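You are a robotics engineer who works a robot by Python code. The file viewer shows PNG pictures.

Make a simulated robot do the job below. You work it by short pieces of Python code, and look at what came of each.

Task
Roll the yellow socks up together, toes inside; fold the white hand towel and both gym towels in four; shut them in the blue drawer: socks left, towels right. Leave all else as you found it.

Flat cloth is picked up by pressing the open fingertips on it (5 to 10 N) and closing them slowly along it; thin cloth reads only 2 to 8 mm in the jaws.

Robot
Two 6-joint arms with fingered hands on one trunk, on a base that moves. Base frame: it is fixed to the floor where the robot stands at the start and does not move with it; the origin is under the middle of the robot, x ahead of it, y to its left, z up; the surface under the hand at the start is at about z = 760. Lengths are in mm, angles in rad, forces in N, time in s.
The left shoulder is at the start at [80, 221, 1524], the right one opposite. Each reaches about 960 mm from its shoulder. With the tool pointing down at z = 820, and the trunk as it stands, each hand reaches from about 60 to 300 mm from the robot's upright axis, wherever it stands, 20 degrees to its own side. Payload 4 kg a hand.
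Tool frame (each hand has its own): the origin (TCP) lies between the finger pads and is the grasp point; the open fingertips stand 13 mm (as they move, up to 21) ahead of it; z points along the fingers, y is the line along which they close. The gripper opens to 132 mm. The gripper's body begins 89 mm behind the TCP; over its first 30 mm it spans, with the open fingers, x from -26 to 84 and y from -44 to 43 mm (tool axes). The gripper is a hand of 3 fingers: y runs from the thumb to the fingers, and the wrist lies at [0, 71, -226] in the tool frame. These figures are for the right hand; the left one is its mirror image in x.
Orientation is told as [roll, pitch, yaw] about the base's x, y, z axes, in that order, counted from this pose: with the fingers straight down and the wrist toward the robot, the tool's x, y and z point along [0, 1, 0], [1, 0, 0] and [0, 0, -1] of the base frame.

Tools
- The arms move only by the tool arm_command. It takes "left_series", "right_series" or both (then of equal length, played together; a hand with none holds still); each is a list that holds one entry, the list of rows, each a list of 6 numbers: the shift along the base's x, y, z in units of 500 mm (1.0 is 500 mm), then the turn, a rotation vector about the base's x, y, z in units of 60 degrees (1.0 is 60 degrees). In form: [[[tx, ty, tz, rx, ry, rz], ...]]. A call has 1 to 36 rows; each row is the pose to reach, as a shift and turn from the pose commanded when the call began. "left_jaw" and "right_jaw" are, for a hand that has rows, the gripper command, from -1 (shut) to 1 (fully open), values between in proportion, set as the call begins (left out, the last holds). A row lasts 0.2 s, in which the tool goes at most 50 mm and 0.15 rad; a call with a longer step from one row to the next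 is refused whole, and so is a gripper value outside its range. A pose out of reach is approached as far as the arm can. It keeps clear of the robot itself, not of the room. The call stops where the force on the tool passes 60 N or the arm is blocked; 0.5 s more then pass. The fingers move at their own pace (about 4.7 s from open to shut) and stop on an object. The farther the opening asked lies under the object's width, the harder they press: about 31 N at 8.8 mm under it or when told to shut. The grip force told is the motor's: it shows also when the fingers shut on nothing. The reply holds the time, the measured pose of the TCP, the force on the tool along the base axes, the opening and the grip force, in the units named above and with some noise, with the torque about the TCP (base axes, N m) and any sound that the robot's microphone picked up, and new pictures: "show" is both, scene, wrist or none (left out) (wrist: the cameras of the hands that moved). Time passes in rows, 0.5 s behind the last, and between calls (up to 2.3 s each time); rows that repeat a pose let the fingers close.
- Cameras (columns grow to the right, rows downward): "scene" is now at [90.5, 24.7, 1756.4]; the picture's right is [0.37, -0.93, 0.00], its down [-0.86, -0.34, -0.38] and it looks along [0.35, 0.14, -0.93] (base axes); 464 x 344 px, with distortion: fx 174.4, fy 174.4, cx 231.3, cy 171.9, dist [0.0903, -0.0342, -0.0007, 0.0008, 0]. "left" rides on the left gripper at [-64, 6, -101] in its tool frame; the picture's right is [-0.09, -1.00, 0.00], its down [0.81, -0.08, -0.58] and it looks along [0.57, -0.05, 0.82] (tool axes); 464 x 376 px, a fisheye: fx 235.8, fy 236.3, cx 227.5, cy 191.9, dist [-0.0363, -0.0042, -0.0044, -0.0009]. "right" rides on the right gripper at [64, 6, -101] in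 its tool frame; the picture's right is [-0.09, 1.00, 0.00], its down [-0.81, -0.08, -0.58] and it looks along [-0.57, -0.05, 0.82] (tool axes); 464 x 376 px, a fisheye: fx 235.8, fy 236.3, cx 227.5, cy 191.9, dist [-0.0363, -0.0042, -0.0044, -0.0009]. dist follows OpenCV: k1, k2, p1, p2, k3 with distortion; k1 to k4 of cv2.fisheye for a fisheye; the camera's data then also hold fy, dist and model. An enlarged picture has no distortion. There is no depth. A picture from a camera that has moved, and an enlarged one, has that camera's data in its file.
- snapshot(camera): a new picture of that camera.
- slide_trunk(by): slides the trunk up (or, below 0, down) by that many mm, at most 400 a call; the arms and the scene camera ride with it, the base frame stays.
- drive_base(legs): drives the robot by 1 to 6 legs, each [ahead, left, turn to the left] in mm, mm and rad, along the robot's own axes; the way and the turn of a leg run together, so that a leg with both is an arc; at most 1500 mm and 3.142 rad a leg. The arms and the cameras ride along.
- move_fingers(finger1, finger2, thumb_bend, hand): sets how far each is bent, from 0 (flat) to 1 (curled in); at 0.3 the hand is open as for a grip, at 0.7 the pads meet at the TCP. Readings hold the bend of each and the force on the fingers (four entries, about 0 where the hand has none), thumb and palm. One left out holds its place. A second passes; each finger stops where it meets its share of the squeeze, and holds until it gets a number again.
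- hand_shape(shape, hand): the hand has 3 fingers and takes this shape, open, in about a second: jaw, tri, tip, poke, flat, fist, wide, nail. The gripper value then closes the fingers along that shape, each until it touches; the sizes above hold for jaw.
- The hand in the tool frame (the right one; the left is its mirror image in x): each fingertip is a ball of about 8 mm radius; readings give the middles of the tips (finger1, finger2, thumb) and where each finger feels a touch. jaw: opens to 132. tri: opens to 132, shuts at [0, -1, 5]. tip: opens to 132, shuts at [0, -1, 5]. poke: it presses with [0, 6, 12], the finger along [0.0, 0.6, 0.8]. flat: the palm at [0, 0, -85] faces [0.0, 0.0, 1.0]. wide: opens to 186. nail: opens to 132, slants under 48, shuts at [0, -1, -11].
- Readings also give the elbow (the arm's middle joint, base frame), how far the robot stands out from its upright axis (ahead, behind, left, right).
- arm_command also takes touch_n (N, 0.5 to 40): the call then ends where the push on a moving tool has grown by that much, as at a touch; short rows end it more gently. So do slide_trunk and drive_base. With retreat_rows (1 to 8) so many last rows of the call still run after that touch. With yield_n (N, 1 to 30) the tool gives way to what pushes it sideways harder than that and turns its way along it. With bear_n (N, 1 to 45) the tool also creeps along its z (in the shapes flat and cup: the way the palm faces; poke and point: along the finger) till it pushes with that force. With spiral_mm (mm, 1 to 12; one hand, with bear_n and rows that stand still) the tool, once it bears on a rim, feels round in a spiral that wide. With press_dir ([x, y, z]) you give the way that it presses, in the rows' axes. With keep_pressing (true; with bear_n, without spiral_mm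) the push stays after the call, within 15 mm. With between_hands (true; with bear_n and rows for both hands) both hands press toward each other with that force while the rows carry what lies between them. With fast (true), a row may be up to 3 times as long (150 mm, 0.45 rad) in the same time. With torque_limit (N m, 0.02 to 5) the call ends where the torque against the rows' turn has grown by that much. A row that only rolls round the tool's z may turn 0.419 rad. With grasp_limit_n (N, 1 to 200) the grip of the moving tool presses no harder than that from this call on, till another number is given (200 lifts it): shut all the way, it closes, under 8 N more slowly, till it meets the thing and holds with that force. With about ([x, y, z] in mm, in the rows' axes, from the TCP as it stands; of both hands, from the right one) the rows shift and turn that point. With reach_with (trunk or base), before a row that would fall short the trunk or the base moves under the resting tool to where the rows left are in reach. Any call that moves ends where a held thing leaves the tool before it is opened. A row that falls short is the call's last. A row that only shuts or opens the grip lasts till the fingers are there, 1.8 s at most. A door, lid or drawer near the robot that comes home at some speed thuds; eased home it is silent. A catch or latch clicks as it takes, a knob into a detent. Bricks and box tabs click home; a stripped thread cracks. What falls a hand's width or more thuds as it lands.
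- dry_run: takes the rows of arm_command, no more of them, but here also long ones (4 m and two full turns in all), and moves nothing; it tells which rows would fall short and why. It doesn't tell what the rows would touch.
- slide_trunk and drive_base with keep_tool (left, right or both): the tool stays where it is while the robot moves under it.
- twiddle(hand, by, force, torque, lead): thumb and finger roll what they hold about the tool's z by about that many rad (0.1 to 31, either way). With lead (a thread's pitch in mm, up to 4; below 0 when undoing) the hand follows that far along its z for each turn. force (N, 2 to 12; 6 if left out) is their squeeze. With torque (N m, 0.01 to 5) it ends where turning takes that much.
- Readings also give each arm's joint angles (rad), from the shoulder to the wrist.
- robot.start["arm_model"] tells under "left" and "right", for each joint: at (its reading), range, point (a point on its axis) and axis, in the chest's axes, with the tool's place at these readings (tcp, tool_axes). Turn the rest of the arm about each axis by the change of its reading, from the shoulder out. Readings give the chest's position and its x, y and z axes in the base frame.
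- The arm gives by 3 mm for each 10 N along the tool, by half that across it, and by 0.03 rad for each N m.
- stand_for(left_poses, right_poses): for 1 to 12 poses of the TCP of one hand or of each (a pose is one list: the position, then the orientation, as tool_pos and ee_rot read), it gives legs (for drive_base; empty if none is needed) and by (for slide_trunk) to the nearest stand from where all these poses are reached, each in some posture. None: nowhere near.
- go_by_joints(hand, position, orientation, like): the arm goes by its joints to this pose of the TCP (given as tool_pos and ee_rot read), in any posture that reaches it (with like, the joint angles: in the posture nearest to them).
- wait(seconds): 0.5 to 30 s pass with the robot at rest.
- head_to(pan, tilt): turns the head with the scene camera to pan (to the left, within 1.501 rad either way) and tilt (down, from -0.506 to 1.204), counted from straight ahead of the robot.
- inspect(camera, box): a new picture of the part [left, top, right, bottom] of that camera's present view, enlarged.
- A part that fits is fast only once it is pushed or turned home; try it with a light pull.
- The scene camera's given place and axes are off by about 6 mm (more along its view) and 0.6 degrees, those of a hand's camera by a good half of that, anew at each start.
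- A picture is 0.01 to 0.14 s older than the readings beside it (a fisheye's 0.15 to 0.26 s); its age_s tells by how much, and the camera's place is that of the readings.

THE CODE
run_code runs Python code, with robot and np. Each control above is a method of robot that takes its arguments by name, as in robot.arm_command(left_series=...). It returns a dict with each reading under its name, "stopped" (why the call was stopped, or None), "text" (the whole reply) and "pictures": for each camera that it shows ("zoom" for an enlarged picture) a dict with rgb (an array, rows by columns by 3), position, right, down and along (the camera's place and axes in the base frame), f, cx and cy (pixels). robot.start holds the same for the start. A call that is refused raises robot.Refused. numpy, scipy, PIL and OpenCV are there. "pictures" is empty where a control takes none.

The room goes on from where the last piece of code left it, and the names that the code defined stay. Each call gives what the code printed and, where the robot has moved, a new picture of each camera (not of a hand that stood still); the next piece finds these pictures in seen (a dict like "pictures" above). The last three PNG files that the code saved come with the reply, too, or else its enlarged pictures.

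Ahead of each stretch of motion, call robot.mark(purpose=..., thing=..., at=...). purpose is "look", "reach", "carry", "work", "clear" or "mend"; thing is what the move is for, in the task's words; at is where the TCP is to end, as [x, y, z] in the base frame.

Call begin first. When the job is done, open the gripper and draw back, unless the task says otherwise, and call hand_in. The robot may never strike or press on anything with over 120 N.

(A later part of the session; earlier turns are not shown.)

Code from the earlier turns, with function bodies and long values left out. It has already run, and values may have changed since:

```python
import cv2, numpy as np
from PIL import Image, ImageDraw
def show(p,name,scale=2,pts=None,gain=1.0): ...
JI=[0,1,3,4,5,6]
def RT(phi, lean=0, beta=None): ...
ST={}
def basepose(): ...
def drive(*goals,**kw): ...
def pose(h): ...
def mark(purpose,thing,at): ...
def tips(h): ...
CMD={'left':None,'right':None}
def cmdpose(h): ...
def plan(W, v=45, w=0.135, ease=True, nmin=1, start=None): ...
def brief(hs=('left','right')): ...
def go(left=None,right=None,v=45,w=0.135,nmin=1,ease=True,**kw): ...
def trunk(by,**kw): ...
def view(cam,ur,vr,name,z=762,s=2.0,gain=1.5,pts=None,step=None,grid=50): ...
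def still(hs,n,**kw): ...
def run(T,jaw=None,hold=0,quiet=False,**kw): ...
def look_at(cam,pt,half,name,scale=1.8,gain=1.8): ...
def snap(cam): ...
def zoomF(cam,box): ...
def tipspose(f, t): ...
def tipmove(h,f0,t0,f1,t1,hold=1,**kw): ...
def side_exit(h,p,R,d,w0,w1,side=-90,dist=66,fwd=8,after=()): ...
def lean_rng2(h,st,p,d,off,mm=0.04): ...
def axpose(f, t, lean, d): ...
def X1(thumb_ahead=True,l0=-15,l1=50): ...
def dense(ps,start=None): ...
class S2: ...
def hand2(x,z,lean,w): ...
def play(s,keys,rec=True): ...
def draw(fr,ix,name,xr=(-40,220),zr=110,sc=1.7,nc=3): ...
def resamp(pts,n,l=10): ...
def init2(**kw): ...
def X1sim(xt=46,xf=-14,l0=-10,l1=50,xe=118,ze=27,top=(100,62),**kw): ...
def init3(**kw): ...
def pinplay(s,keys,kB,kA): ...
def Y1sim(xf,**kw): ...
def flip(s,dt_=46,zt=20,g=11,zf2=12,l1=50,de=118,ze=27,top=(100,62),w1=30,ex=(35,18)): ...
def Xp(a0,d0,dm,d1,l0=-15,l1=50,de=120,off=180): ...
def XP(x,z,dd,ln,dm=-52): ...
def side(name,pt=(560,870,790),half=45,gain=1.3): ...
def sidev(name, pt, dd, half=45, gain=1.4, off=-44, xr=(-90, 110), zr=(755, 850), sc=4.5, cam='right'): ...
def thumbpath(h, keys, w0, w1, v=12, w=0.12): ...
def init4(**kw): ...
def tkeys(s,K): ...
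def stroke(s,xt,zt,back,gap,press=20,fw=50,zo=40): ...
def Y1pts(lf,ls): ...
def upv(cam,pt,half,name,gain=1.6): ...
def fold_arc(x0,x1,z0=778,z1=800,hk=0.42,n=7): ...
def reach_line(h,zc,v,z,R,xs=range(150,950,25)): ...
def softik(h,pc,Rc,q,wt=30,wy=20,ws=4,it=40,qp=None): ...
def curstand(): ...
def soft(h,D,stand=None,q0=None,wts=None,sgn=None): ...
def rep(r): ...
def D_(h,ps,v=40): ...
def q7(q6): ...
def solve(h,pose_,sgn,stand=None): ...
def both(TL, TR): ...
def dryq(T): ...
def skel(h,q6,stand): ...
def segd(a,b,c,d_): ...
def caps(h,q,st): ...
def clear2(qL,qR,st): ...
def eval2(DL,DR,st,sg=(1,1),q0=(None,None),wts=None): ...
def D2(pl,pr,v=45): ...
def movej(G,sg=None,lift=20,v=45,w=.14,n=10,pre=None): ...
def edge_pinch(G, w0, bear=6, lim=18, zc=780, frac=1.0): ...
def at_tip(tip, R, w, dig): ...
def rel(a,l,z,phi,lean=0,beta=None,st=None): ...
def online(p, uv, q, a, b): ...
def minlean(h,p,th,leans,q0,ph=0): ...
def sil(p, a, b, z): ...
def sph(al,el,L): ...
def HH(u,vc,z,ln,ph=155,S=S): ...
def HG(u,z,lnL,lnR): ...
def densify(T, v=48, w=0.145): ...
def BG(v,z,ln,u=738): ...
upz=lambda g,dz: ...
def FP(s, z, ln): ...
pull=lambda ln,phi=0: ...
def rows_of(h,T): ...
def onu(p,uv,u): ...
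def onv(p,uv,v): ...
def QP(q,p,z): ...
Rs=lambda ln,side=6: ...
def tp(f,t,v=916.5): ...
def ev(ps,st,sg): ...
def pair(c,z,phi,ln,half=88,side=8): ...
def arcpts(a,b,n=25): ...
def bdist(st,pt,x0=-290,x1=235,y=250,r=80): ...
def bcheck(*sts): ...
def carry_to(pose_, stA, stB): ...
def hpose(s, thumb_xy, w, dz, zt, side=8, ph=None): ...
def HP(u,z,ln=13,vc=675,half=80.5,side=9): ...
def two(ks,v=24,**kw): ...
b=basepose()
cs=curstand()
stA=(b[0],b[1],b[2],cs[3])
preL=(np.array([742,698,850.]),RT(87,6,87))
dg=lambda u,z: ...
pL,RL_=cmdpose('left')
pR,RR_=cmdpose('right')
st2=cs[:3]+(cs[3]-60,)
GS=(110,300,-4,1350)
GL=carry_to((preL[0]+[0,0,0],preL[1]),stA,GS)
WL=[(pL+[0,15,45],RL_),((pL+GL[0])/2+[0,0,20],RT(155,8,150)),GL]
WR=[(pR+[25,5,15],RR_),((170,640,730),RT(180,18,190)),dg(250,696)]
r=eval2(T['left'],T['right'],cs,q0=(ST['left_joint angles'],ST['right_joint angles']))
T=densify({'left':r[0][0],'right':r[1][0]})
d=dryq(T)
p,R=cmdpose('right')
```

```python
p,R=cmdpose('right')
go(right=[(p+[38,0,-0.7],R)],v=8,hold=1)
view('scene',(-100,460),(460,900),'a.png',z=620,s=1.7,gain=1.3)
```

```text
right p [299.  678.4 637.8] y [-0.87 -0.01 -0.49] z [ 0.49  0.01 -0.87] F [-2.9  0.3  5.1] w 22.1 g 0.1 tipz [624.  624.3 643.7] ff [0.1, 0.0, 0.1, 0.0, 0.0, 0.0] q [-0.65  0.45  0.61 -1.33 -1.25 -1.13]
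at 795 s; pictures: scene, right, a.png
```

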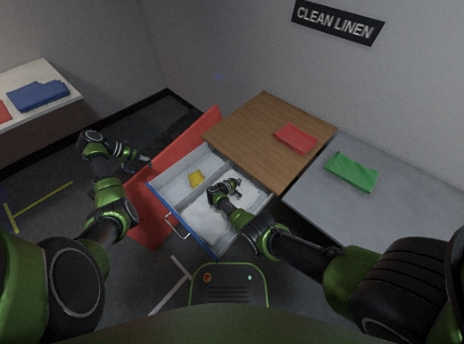

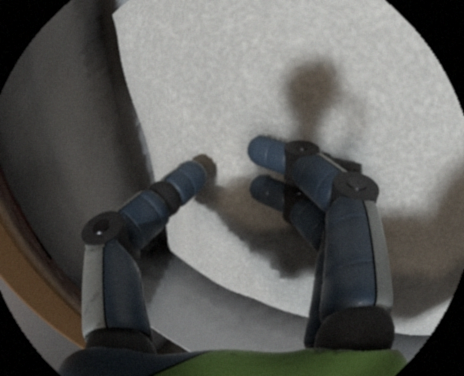

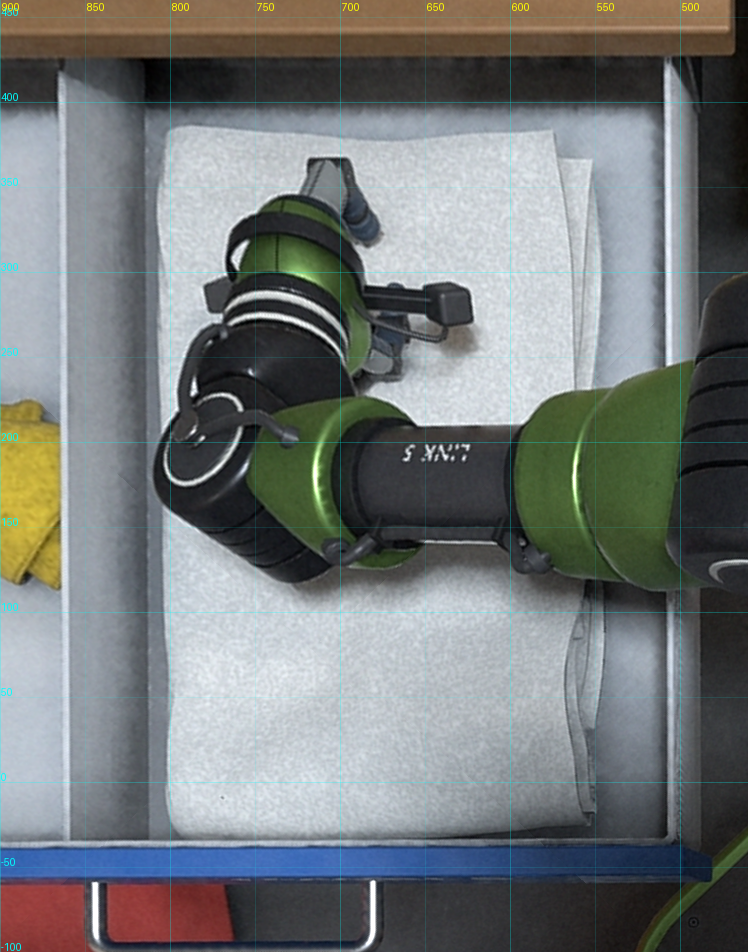

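```python
p,R=cmdpose('right')
go(right=[(p+[29,0,0.5],R)],v=8,quiet=True)
p,R=cmdpose('right')
mark('clear','white hand towel',p+[-40,-10,90])
go(right=[(p+[-3,0,18],R),(p+[-45,-10,95],RT(170,22,180))],v=22)
view('scene',(-100,460),(460,900),'a.png',z=620,s=1.7,gain=1.3)
show(snap('right'),'c.png',2,gain=1.3)
```

```text
right p [283.8 666.7 731.6] y [-0.91  0.17 -0.37] z [ 0.37 -0.   -0.93] F [-0.2 -0.2  0. ] w 21.8 g 0.1 tipz [718.1 719.8 735. ] ff [0.0, 0.0, 0.0, 0.0, 0.1, 0.0] q [-0.64  0.29  1.23 -1.08 -1.5  -1.47]
at 798 s; pictures: scene, right, a.png, c.png
```

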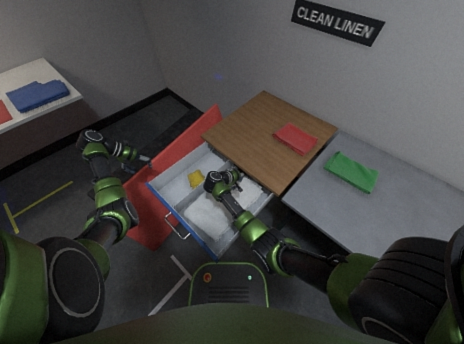

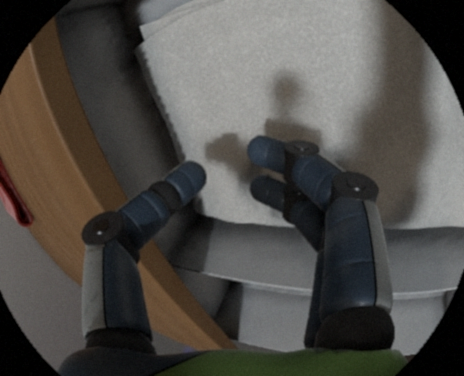

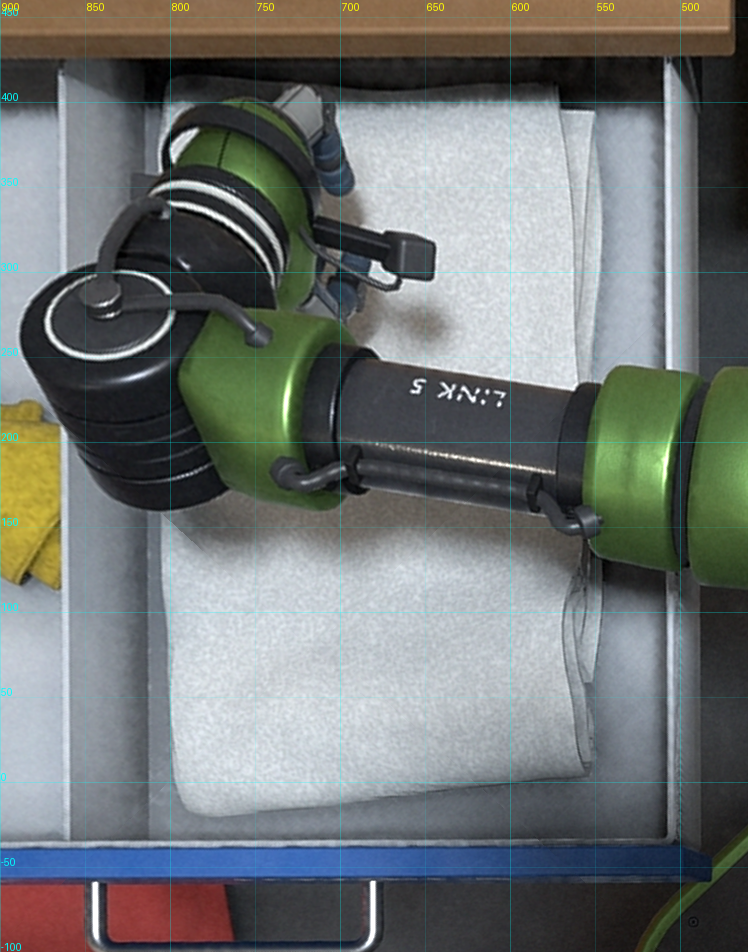

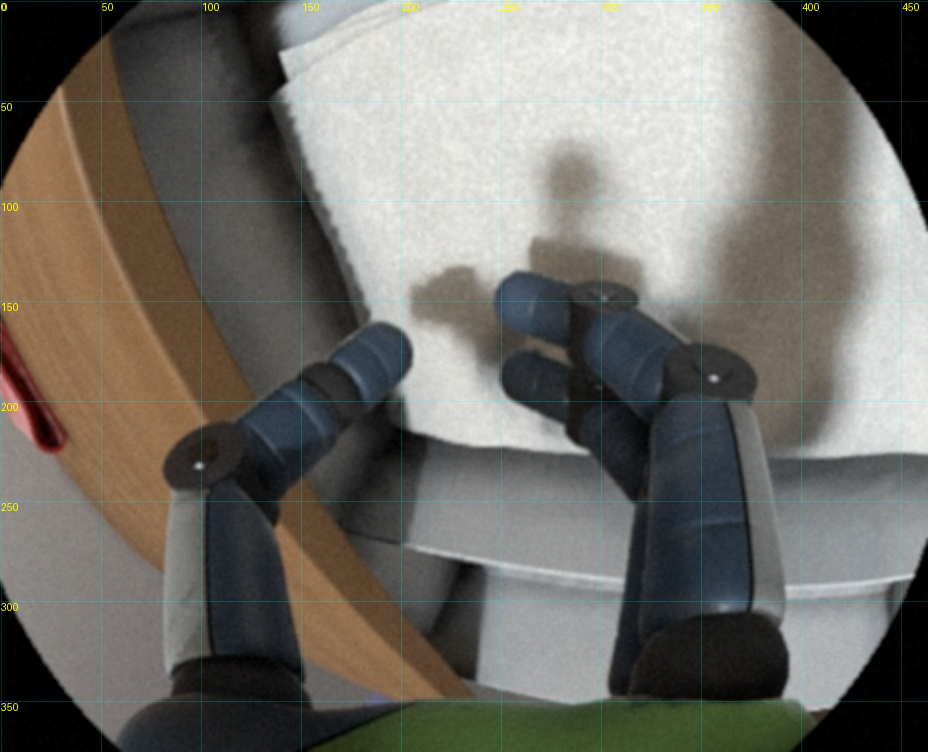

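```python
Z=look_at('scene',(70,575,620),18,'a.png',scale=2,gain=1.6)
Z2=look_at('left',(60,600,620),30,'b.png',scale=1.8,gain=1.8)
```

```text
at 798 s; pictures: a.png, b.png
```

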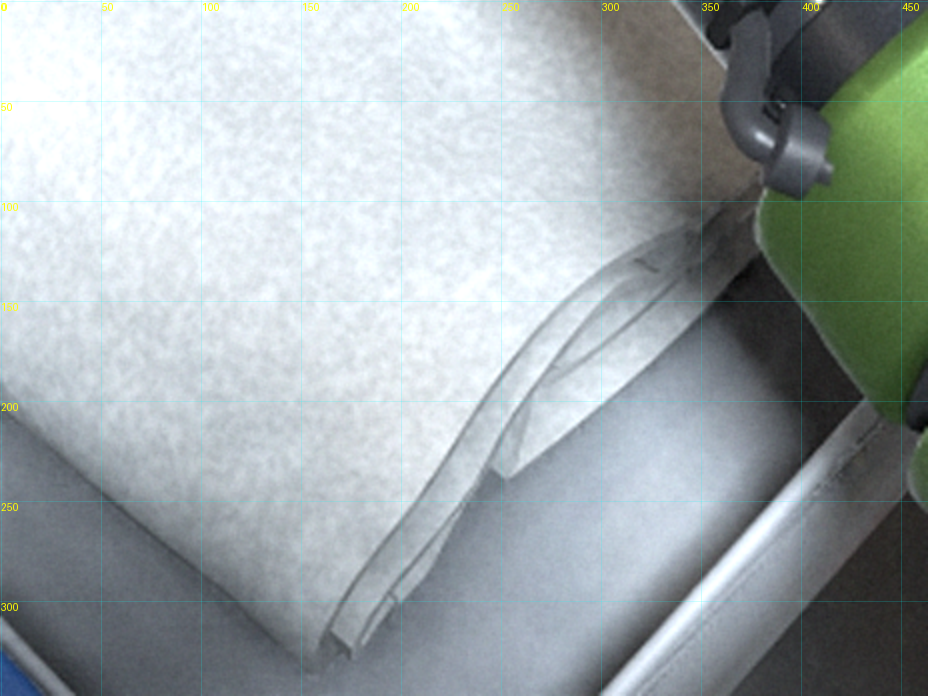

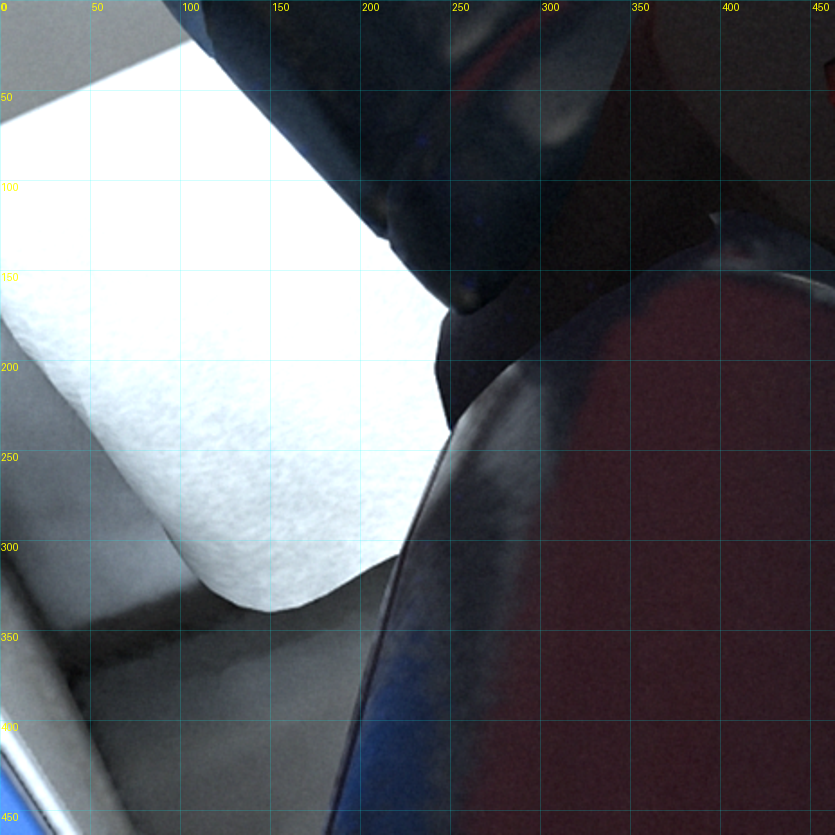

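```python
RS=RT(180,9,60)
sp=lambda u,z:(np.array([u,596,z],float),RS)
W=[((170,630,720),RT(177,8,150)),sp(48,690),sp(40,645),sp(39,629)]
T=plan({'right':W},v=26); r=soft('right',T['right']+[sp(24,629),sp(9,629)]); print(rep(r))
qL=np.array(ST['left_joint angles'])[JI]; print(min(clear2(qL,q,curstand())[0] for q in r[3]))
d=dryq(T); print(d); assert d==['every row is in reach']
mark('mend','white hand towel',sp(9,629)[0])
run(T,jaw={'right':8},hold=2)
```

```text
start dev [0. 0.] max tilt 0 yaw 0 end [ 0. -0.] perr 0.0 dq 0.09
136.23330714944365
['every row is in reach']
  note: ['left_mean force: [-0.04, -1.69, -0.55]', 'right_mean force: [1.41, -0.01, 8.4]']
  right p [ 39.4 597.4 631.6] y [-1.    0.01  0.07] z [-0.08 -0.13 -0.99] F [ 1.6 -0.3  9.7] w 7.5 g 0.0 tipz [628.3 625.9 626.9] ff [0.1, 0.0, 0.0, 0.0, 0.1, 0.1] q [-0.96  0.17  1.23 -0.6  -1.62 -1.42]
at 802 s; pictures: scene, right
```

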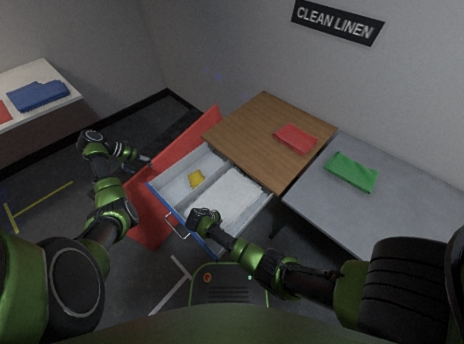

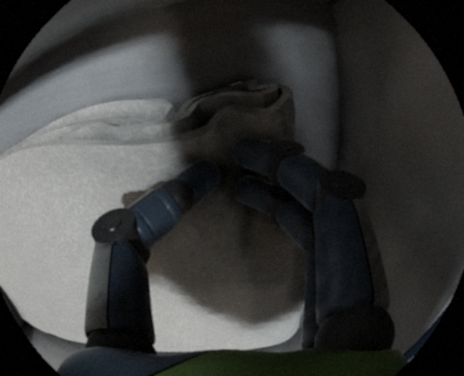

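```python
go(right=[sp(34,632),sp(10,632)],v=7)
show(snap('right'),'c.png',2,gain=2.0)
GS=(100,290,0,1350); b=basepose(); cs=curstand(); stA=(b[0],b[1],b[2],cs[3])
GR=carry_to((np.array([732,172,850.]),RT(90,6,270)),stA,GS); print(GR[0].round())
W=[sp(12,655),((50,600,740),RT(175,8,80)),((200,630,825),RT(155,5,60)),GR]
T=plan({'right':W},v=34); r=soft('right',T['right']); print(rep(r)); T=densify({'right':r[0]}); d=dryq(T); print(d); assert d==['every row is in reach']
mark('reach','green gym towel',(732,172,780))
run(T,jaw={'right':66})
view('scene',(-100,460),(460,900),'a.png',z=620,s=1.7,gain=1.3)
Z=look_at('scene',(60,575,620),18,'b.png',scale=2,gain=1.6)
```

```text
right p [ 11.1 597.3 632.9] y [-1.    0.01  0.08] z [-0.08 -0.13 -0.99] F [ 2.3 -0.2  5.9] w 7.3 g 0.0 tipz [630.  626.8 627.1] ff [0.1, 0.0, 0.1, 0.0, 0.0, 0.0] q [-1.03  0.18  1.22 -0.58 -1.66 -1.37]
[382. 655. 821.]
start dev [0. 0.] max tilt 6 yaw 12 end [ 0. -1.] perr 0.1 dq 0.12
['every row is in reach']
  right p [382.2 654.6 821.1] y [-0.7   0.71  0.11] z [-0.07  0.08 -0.99] F [-0.6 -0.3 -0.4] w 66.3 g 0.0 tipz [820.3 820.6 812.5] ff [0.1, 0.1, 0.0, 0.0, 0.0, 0.1] q [-0.26  0.54  1.25 -0.61 -1.88 -1.49]
at 807 s; pictures: scene, right, c.png, a.png, b.png
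```

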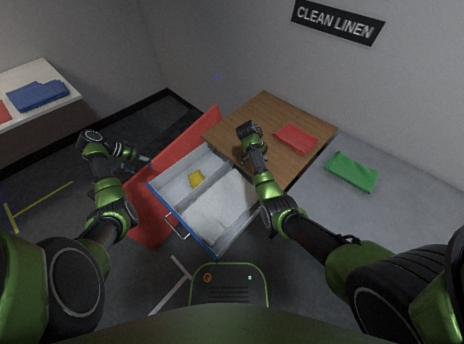

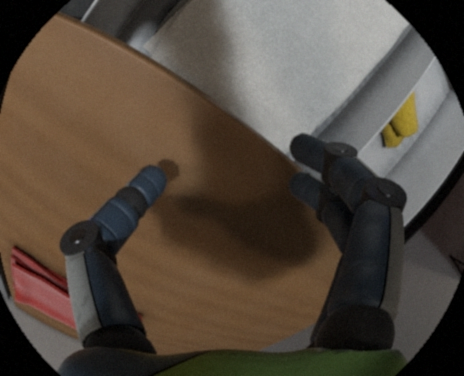

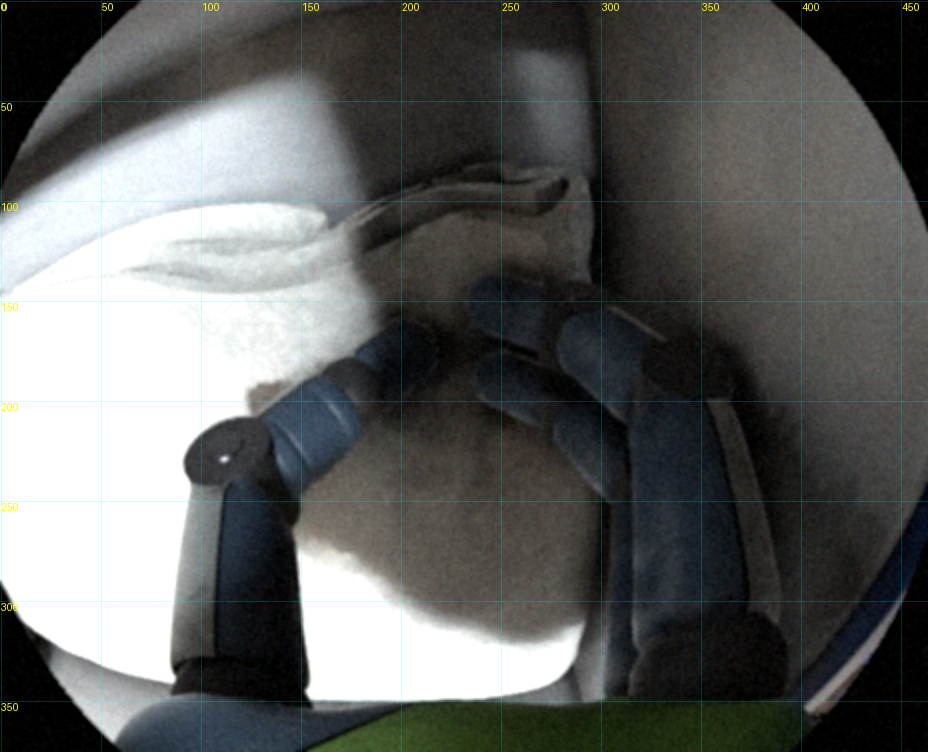

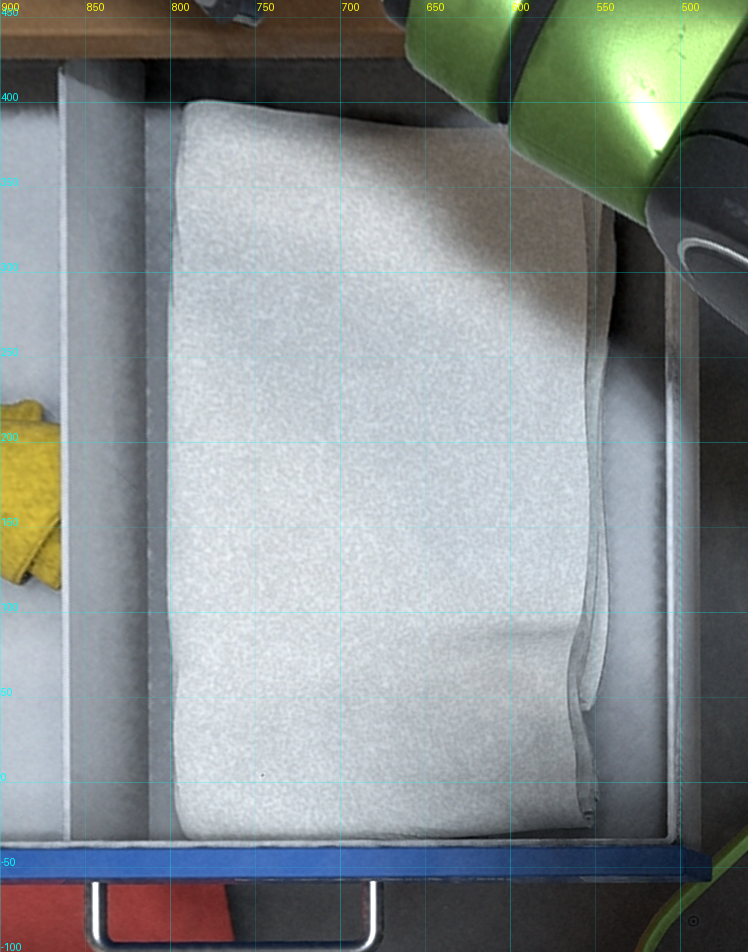

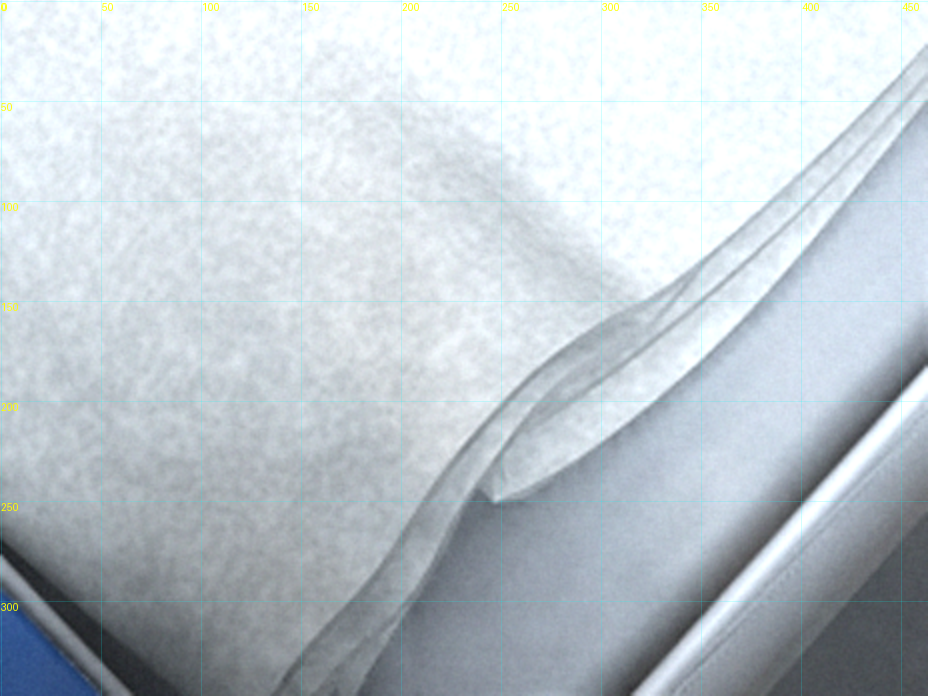

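```python
GS=(100,285,0,1350); print(bcheck(basepose(),GS[:3]))
trunk(29)
drive(GS[:3]); CMD['left']=CMD['right']=None; brief()
view('left',(620,860),(460,780),'a.png',z=778,s=2.8,gain=1.6)
view('right',(620,860),(100,420),'b.png',z=778,s=2.8,gain=1.6)
view('scene',(600,880),(80,800),'c.png',z=778,s=1.3,gain=1.5)
```

```text
{'end': array([100., 285.,  -0.]), 'leg': 55, 'cone': 98, 'col': 32}
trunk None [-214.2, 275.6, 1350.6]
drive [[ 238.07 -118.77   -0.76]] stopped None -> [100.5 287.    1.6]
  left p [691.7 747.1 848.8] y [-0.25  0.96 -0.09] z [ 0.07 -0.07 -1.  ] F [-1.3 -0.9 -0.6] w 65.8 g 0.0 tipz [841.5 840.1 848.1] ff [0.1, 0.0, 0.0, 0.1, 0.1, 0.0] q [ 0.56  0.56  1.16  0.79 -1.88  1.41]
  right p [737.3 187.5 849.8] y [-0.05  0.99  0.11] z [-0.    0.11 -0.99] F [-0.3  0.2  0.3] w 66.3 g 0.0 tipz [849.  849.3 841.2] ff [0.0, 0.0, 0.0, 0.1, 0.0, 0.1] q [-0.26  0.54  1.25 -0.61 -1.88 -1.49]
at 811 s; pictures: scene, right, left, a.png, b.png, c.png
```

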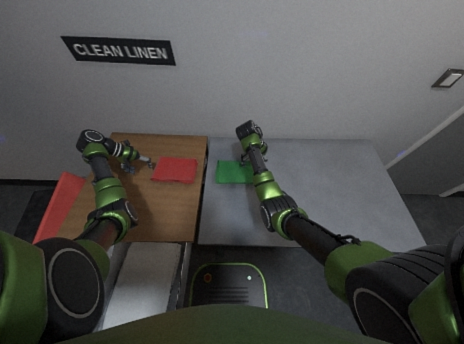

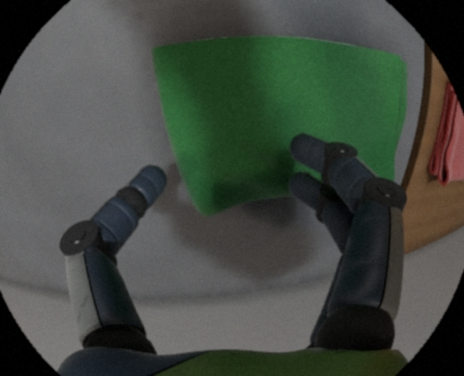

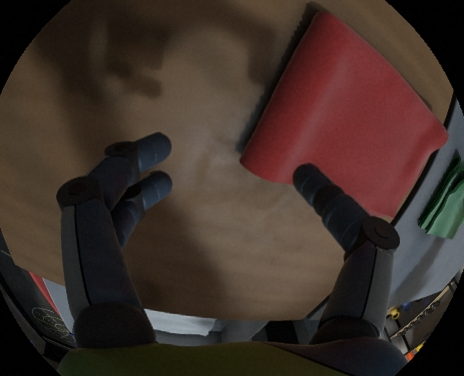

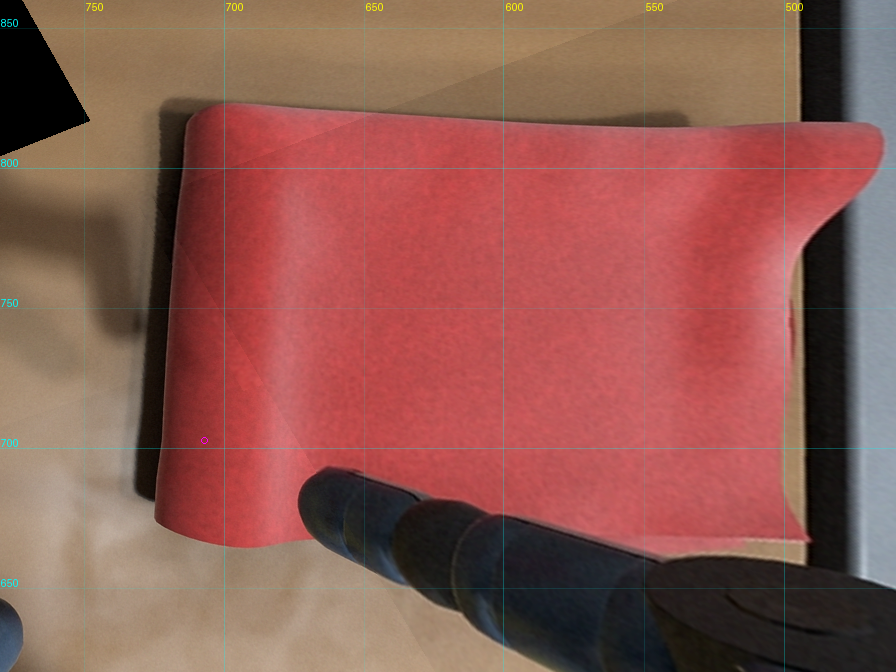

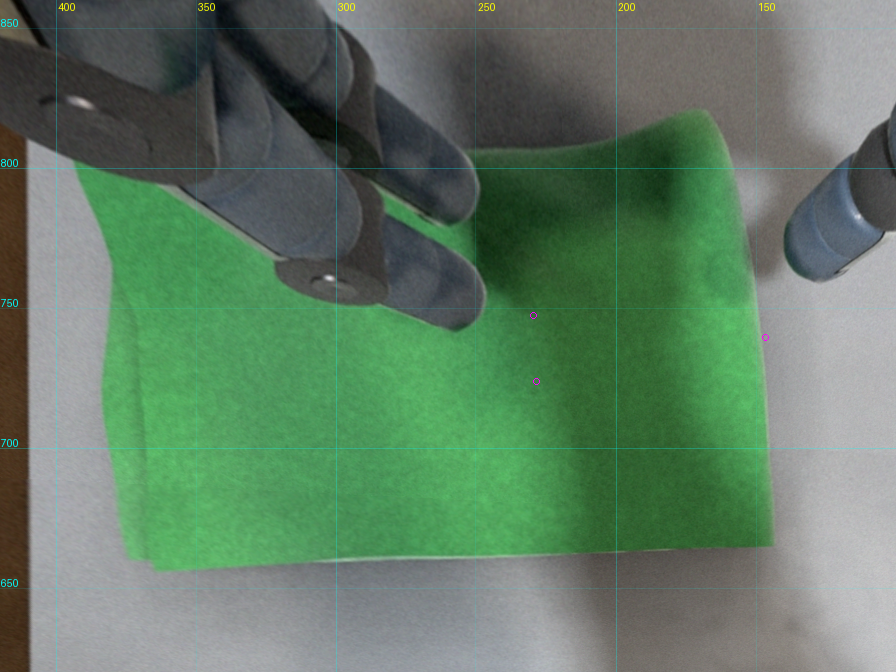

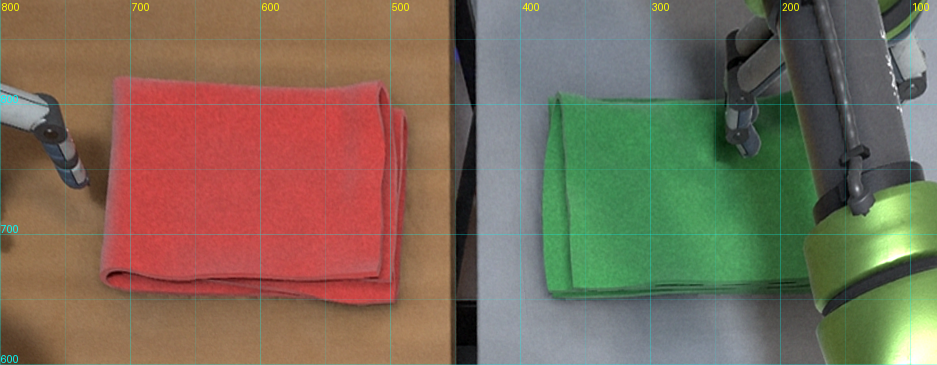

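```python
GP={'left':dict(xy=(740,653),ph=85.6,dig=-1),'right':dict(xy=(729,215),ph=95,dig=1)}
def gpose(h,w,dz,zt,xy=None):
    g=GP[h]; ln=np.degrees(np.arcsin(dz/(w+16))); R=RT(g['ph'],ln,g['ph'] if g['dig']<0 else g['ph']+180); xy=g['xy'] if xy is None else xy
    return at_tip((xy[0],xy[1],zt),R,w,g['dig'])
W={h:[gpose(h,66,10,822),gpose(h,66,10,788)] for h in GP}
T=plan(W,v=18); r=eval2(T['left'],T['right'],curstand(),q0=(ST['left_joint angles'],ST['right_joint angles'])); print(np.round(r[2:],1),rep(r[0]),rep(r[1]))
for h,rr in (('left',r[0]),('right',r[1])): print(rep(soft(h,[gpose(h,w,8,779) for w in (66,40,14)],q0=q7(rr[3][-1]))))
T=densify({'left':r[0][0],'right':r[1][0]}); d=dryq(T); print(d)
assert d==['every row is in reach'] and np.abs(r[0][1][-1]).max()<3
mark('reach','both gym towels',W['right'][-1][0])
run(T,quiet=True)
still(['left','right'],4,bear_n=7)
print(tips('left').round(1),tips('right').round(1))
show(snap('left'),'b.png',1.6,gain=1.8); show(snap('right'),'c.png',1.6,gain=1.8)
```

```text
[  2.    0.  312.4 317.2] start dev [ 0. -0.] max tilt 2 yaw 2 end [ 2. -2.] perr 0.0 dq 0.18 start dev [ 0. -0.] max tilt 0 yaw 0 end [ 0. -0.] perr 0.0 dq 0.05
start dev [ 2. -2.] max tilt 5 yaw 5 end [ 5. -5.] perr 0.1 dq 0.10
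start dev [ 0. -0.] max tilt 0 yaw 0 end [0. 0.] perr 0.0 dq 0.12
['every row is in reach']
  note: ['left_mean force: [-1.65, -0.74, 2.12]', 'right_mean force: [-0.28, -0.94, 2.25]']
  left p [743.1 692.5 779.6] y [ 0.05  0.99 -0.11] z [ 0.03 -0.11 -0.99] F [-2.5 -0.1  5.4] w 65.6 g 0.0 tipz [771.2 770.3 779.8] ff [0.0, 0.1, 0.1, 0.1, 0.0, 0.0] q [ 0.42  0.91  0.32  0.7  -1.64  0.95]
  right p [732.  174.4 781.7] y [-0.09  0.99  0.12] z [-0.01  0.12 -0.99] F [-0.7 -1.   4.1] w 66.0 g 0.0 tipz [781.7 781.9 772.4] ff [0.1, 0.0, 0.0, 0.0, 0.1, 0.0] q [-0.24  0.5   1.1  -0.57 -1.7  -1.44]
[[757.8 732.  771.2]
 [733.1 733.4 770.3]
 [741.6 650.9 779.8]] [[717.1 214.9 781.7]
 [740.5 216.9 781.9]
 [735.6 133.7 772.4]]
at 815 s; pictures: scene, right, left, b.png, c.png
```

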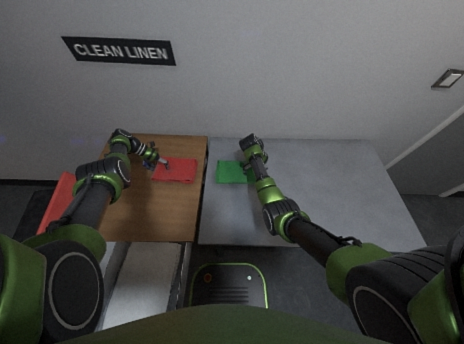

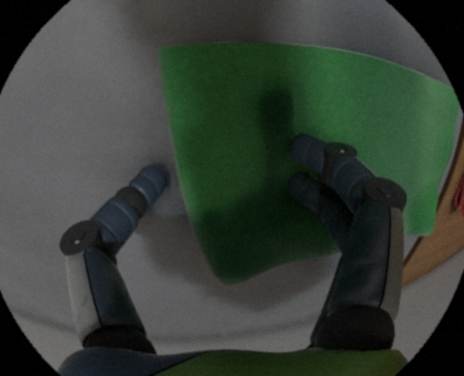

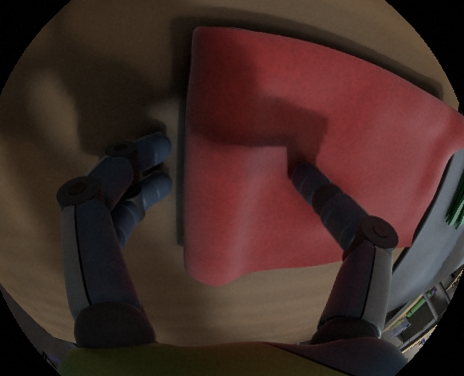

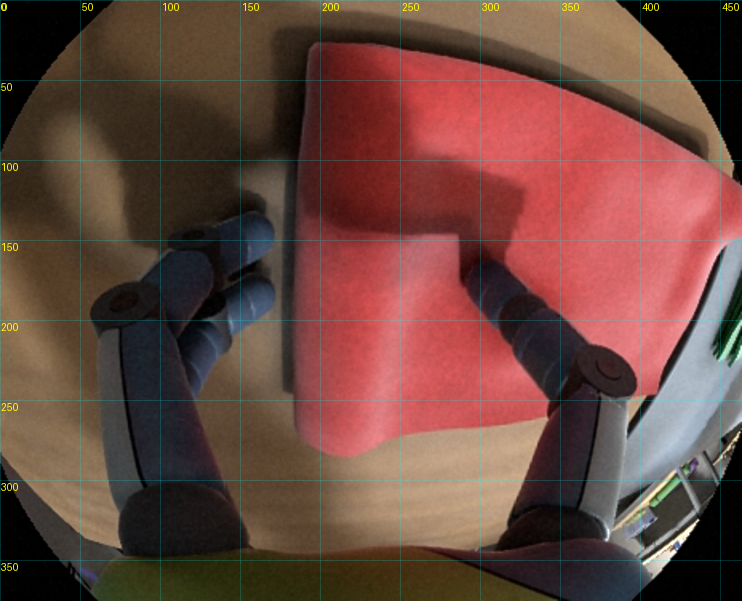

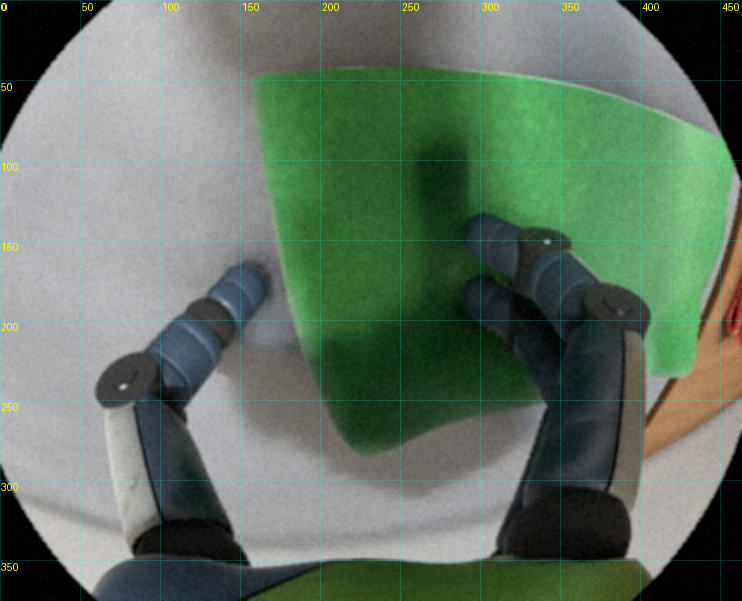

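```python
T={}
for h,dz in (('left',8),('right',9.5)):
    t=tips(h); t=t[2] if GP[h]['dig']<0 else t[:2].mean(0); n=11
    D=[gpose(h,max(14,66-5.6*(i+1)),dz,t[2]-1,t[:2]) for i in range(n)]
    r=soft(h,D); print(rep(r)); T[h]=r[0]
run(T,hold=2,bear_n=7,jaw={'left':0,'right':0},grasp_limit_n=22)
show(snap('left'),'b.png',1.6,gain=1.8); show(snap('right'),'c.png',1.6,gain=1.8)
view('scene',(600,880),(80,800),'a.png',z=778,s=1.3,gain=1.5)
```

```text
start dev [ 3. -2.] max tilt 5 yaw 5 end [ 5. -5.] perr 0.1 dq 0.03
start dev [ 0. -0.] max tilt 0 yaw 0 end [0. 0.] perr 0.0 dq 0.05
  note: ['left_mean force: [-2.16, 0.85, 5.67]', 'right_mean force: [-0.21, 0.17, 6.33]']
  left p [742.6 667.5 779.5] y [-0.    0.98 -0.21] z [ 0.06 -0.21 -0.98] F [-1.7 -0.3  4.9] w 11.2 g 22.2 tipz [772.6 771.3 780.3] ff [0.0, 0.1, 0.1, 0.1, 0.0, 0.0] q [ 0.43  0.81  0.48  0.82 -1.69  1.03]
  right p [730.7 201.7 780.8] y [-0.09  0.94  0.32] z [-0.02  0.32 -0.95] F [-0.7  1.2  6.9] w 13.4 g 22.2 tipz [780.4 781.3 773.6] ff [0.0, 0.1, 0.1, 0.0, 0.0, 0.1] q [-0.2   0.5   1.12 -0.37 -1.66 -1.46]
at 819 s; pictures: scene, right, left, b.png, c.png, a.png
```

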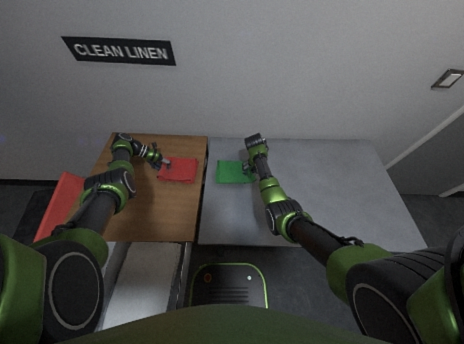

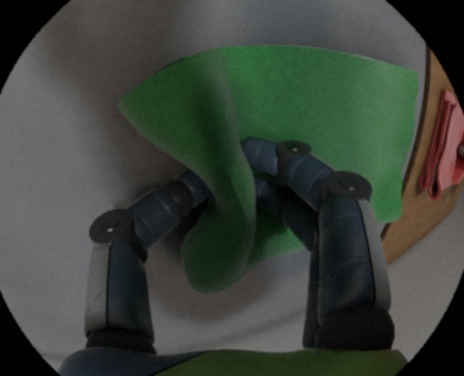

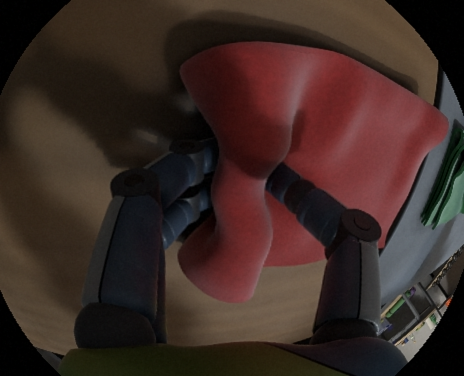

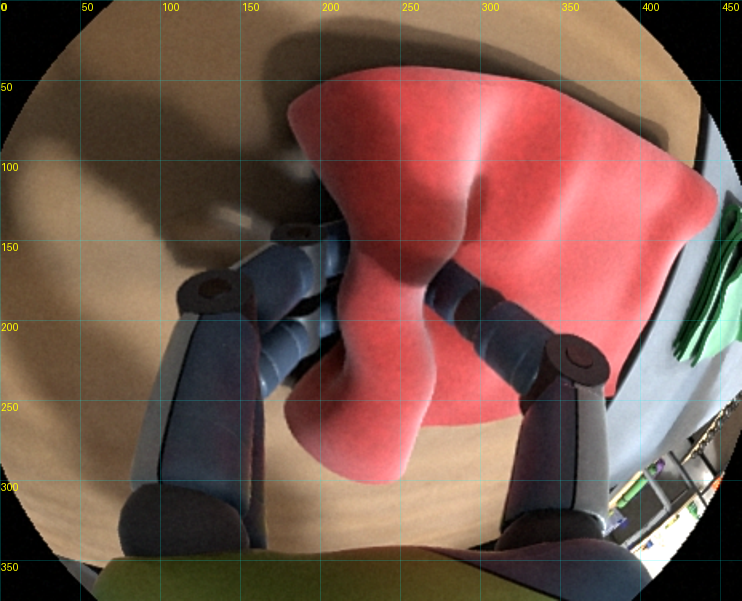

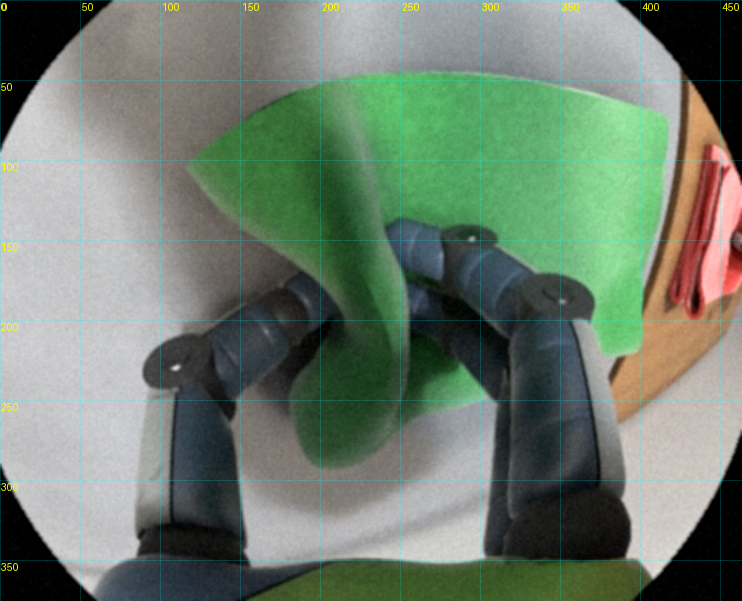

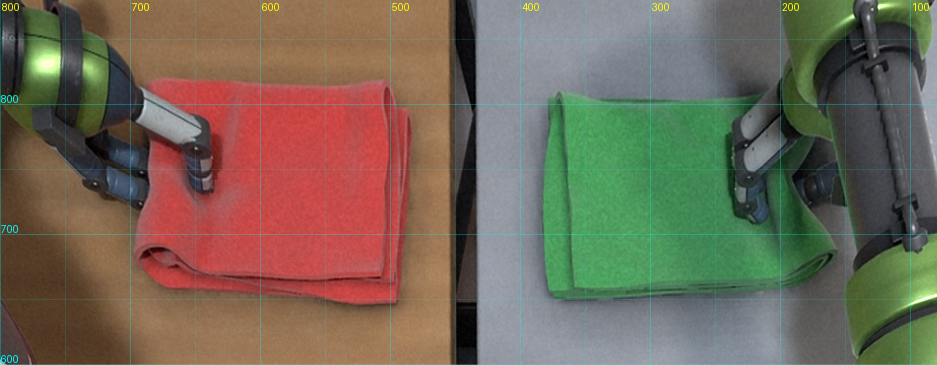

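```python
CMD['left']=CMD['right']=None
pL,RL_=pose('left'); pR,RR_=pose('right')
T=plan({'left':[(pL+[0,-3,25],RL_),(pL+[-2,-22,75],RT(88,10,95))],'right':[(pR+[0,3,25],RR_),(pR+[-2,22,75],RT(95,12,275))]},v=16)
r=eval2(T['left'],T['right'],curstand(),q0=(ST['left_joint angles'],ST['right_joint angles'])); print(np.round(r[2:],1))
T=densify({'left':r[0][0],'right':r[1][0]})
mark('carry','both gym towels',(255,610,665))
run(T)
look_at('scene',(730,620,810),26,'a.png',scale=1.8,gain=1.7)
look_at('scene',(730,250,810),26,'b.png',scale=1.8,gain=1.7)
pl=snap('left'); pr=snap('right')
Image.fromarray(np.clip(np.hstack([pl['rgb'],pr['rgb']])*1.8,0,255).astype(np.uint8)).resize((1392,564)).save('c.png')
```

```text
[  4.5   0.1 311.5 315.2]
  left p [740.2 644.2 852.9] y [-0.04  0.99 -0.16] z [ 0.04 -0.16 -0.99] F [-1.4 -1.6 -1.1] w 11.6 g 22.3 tipz [847.8 846.3 853.2] ff [0.1, 0.0, 0.1, 0.1, 0.0, 0.0] q [ 0.38  0.65  1.01  0.85 -1.88  1.37]
  right p [728.4 222.7 854.9] y [-0.1   0.97  0.21] z [-0.02  0.21 -0.98] F [-0.4 -0.6 -1. ] w 12.8 g 22.5 tipz [852.6 852.9 849. ] ff [0.0, 0.1, 0.0, 0.0, 0.0, 0.0] q [-0.29  0.53  1.29 -0.5  -1.88 -1.5 ]
at 822 s; pictures: scene, right, left, a.png, b.png, c.png
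```

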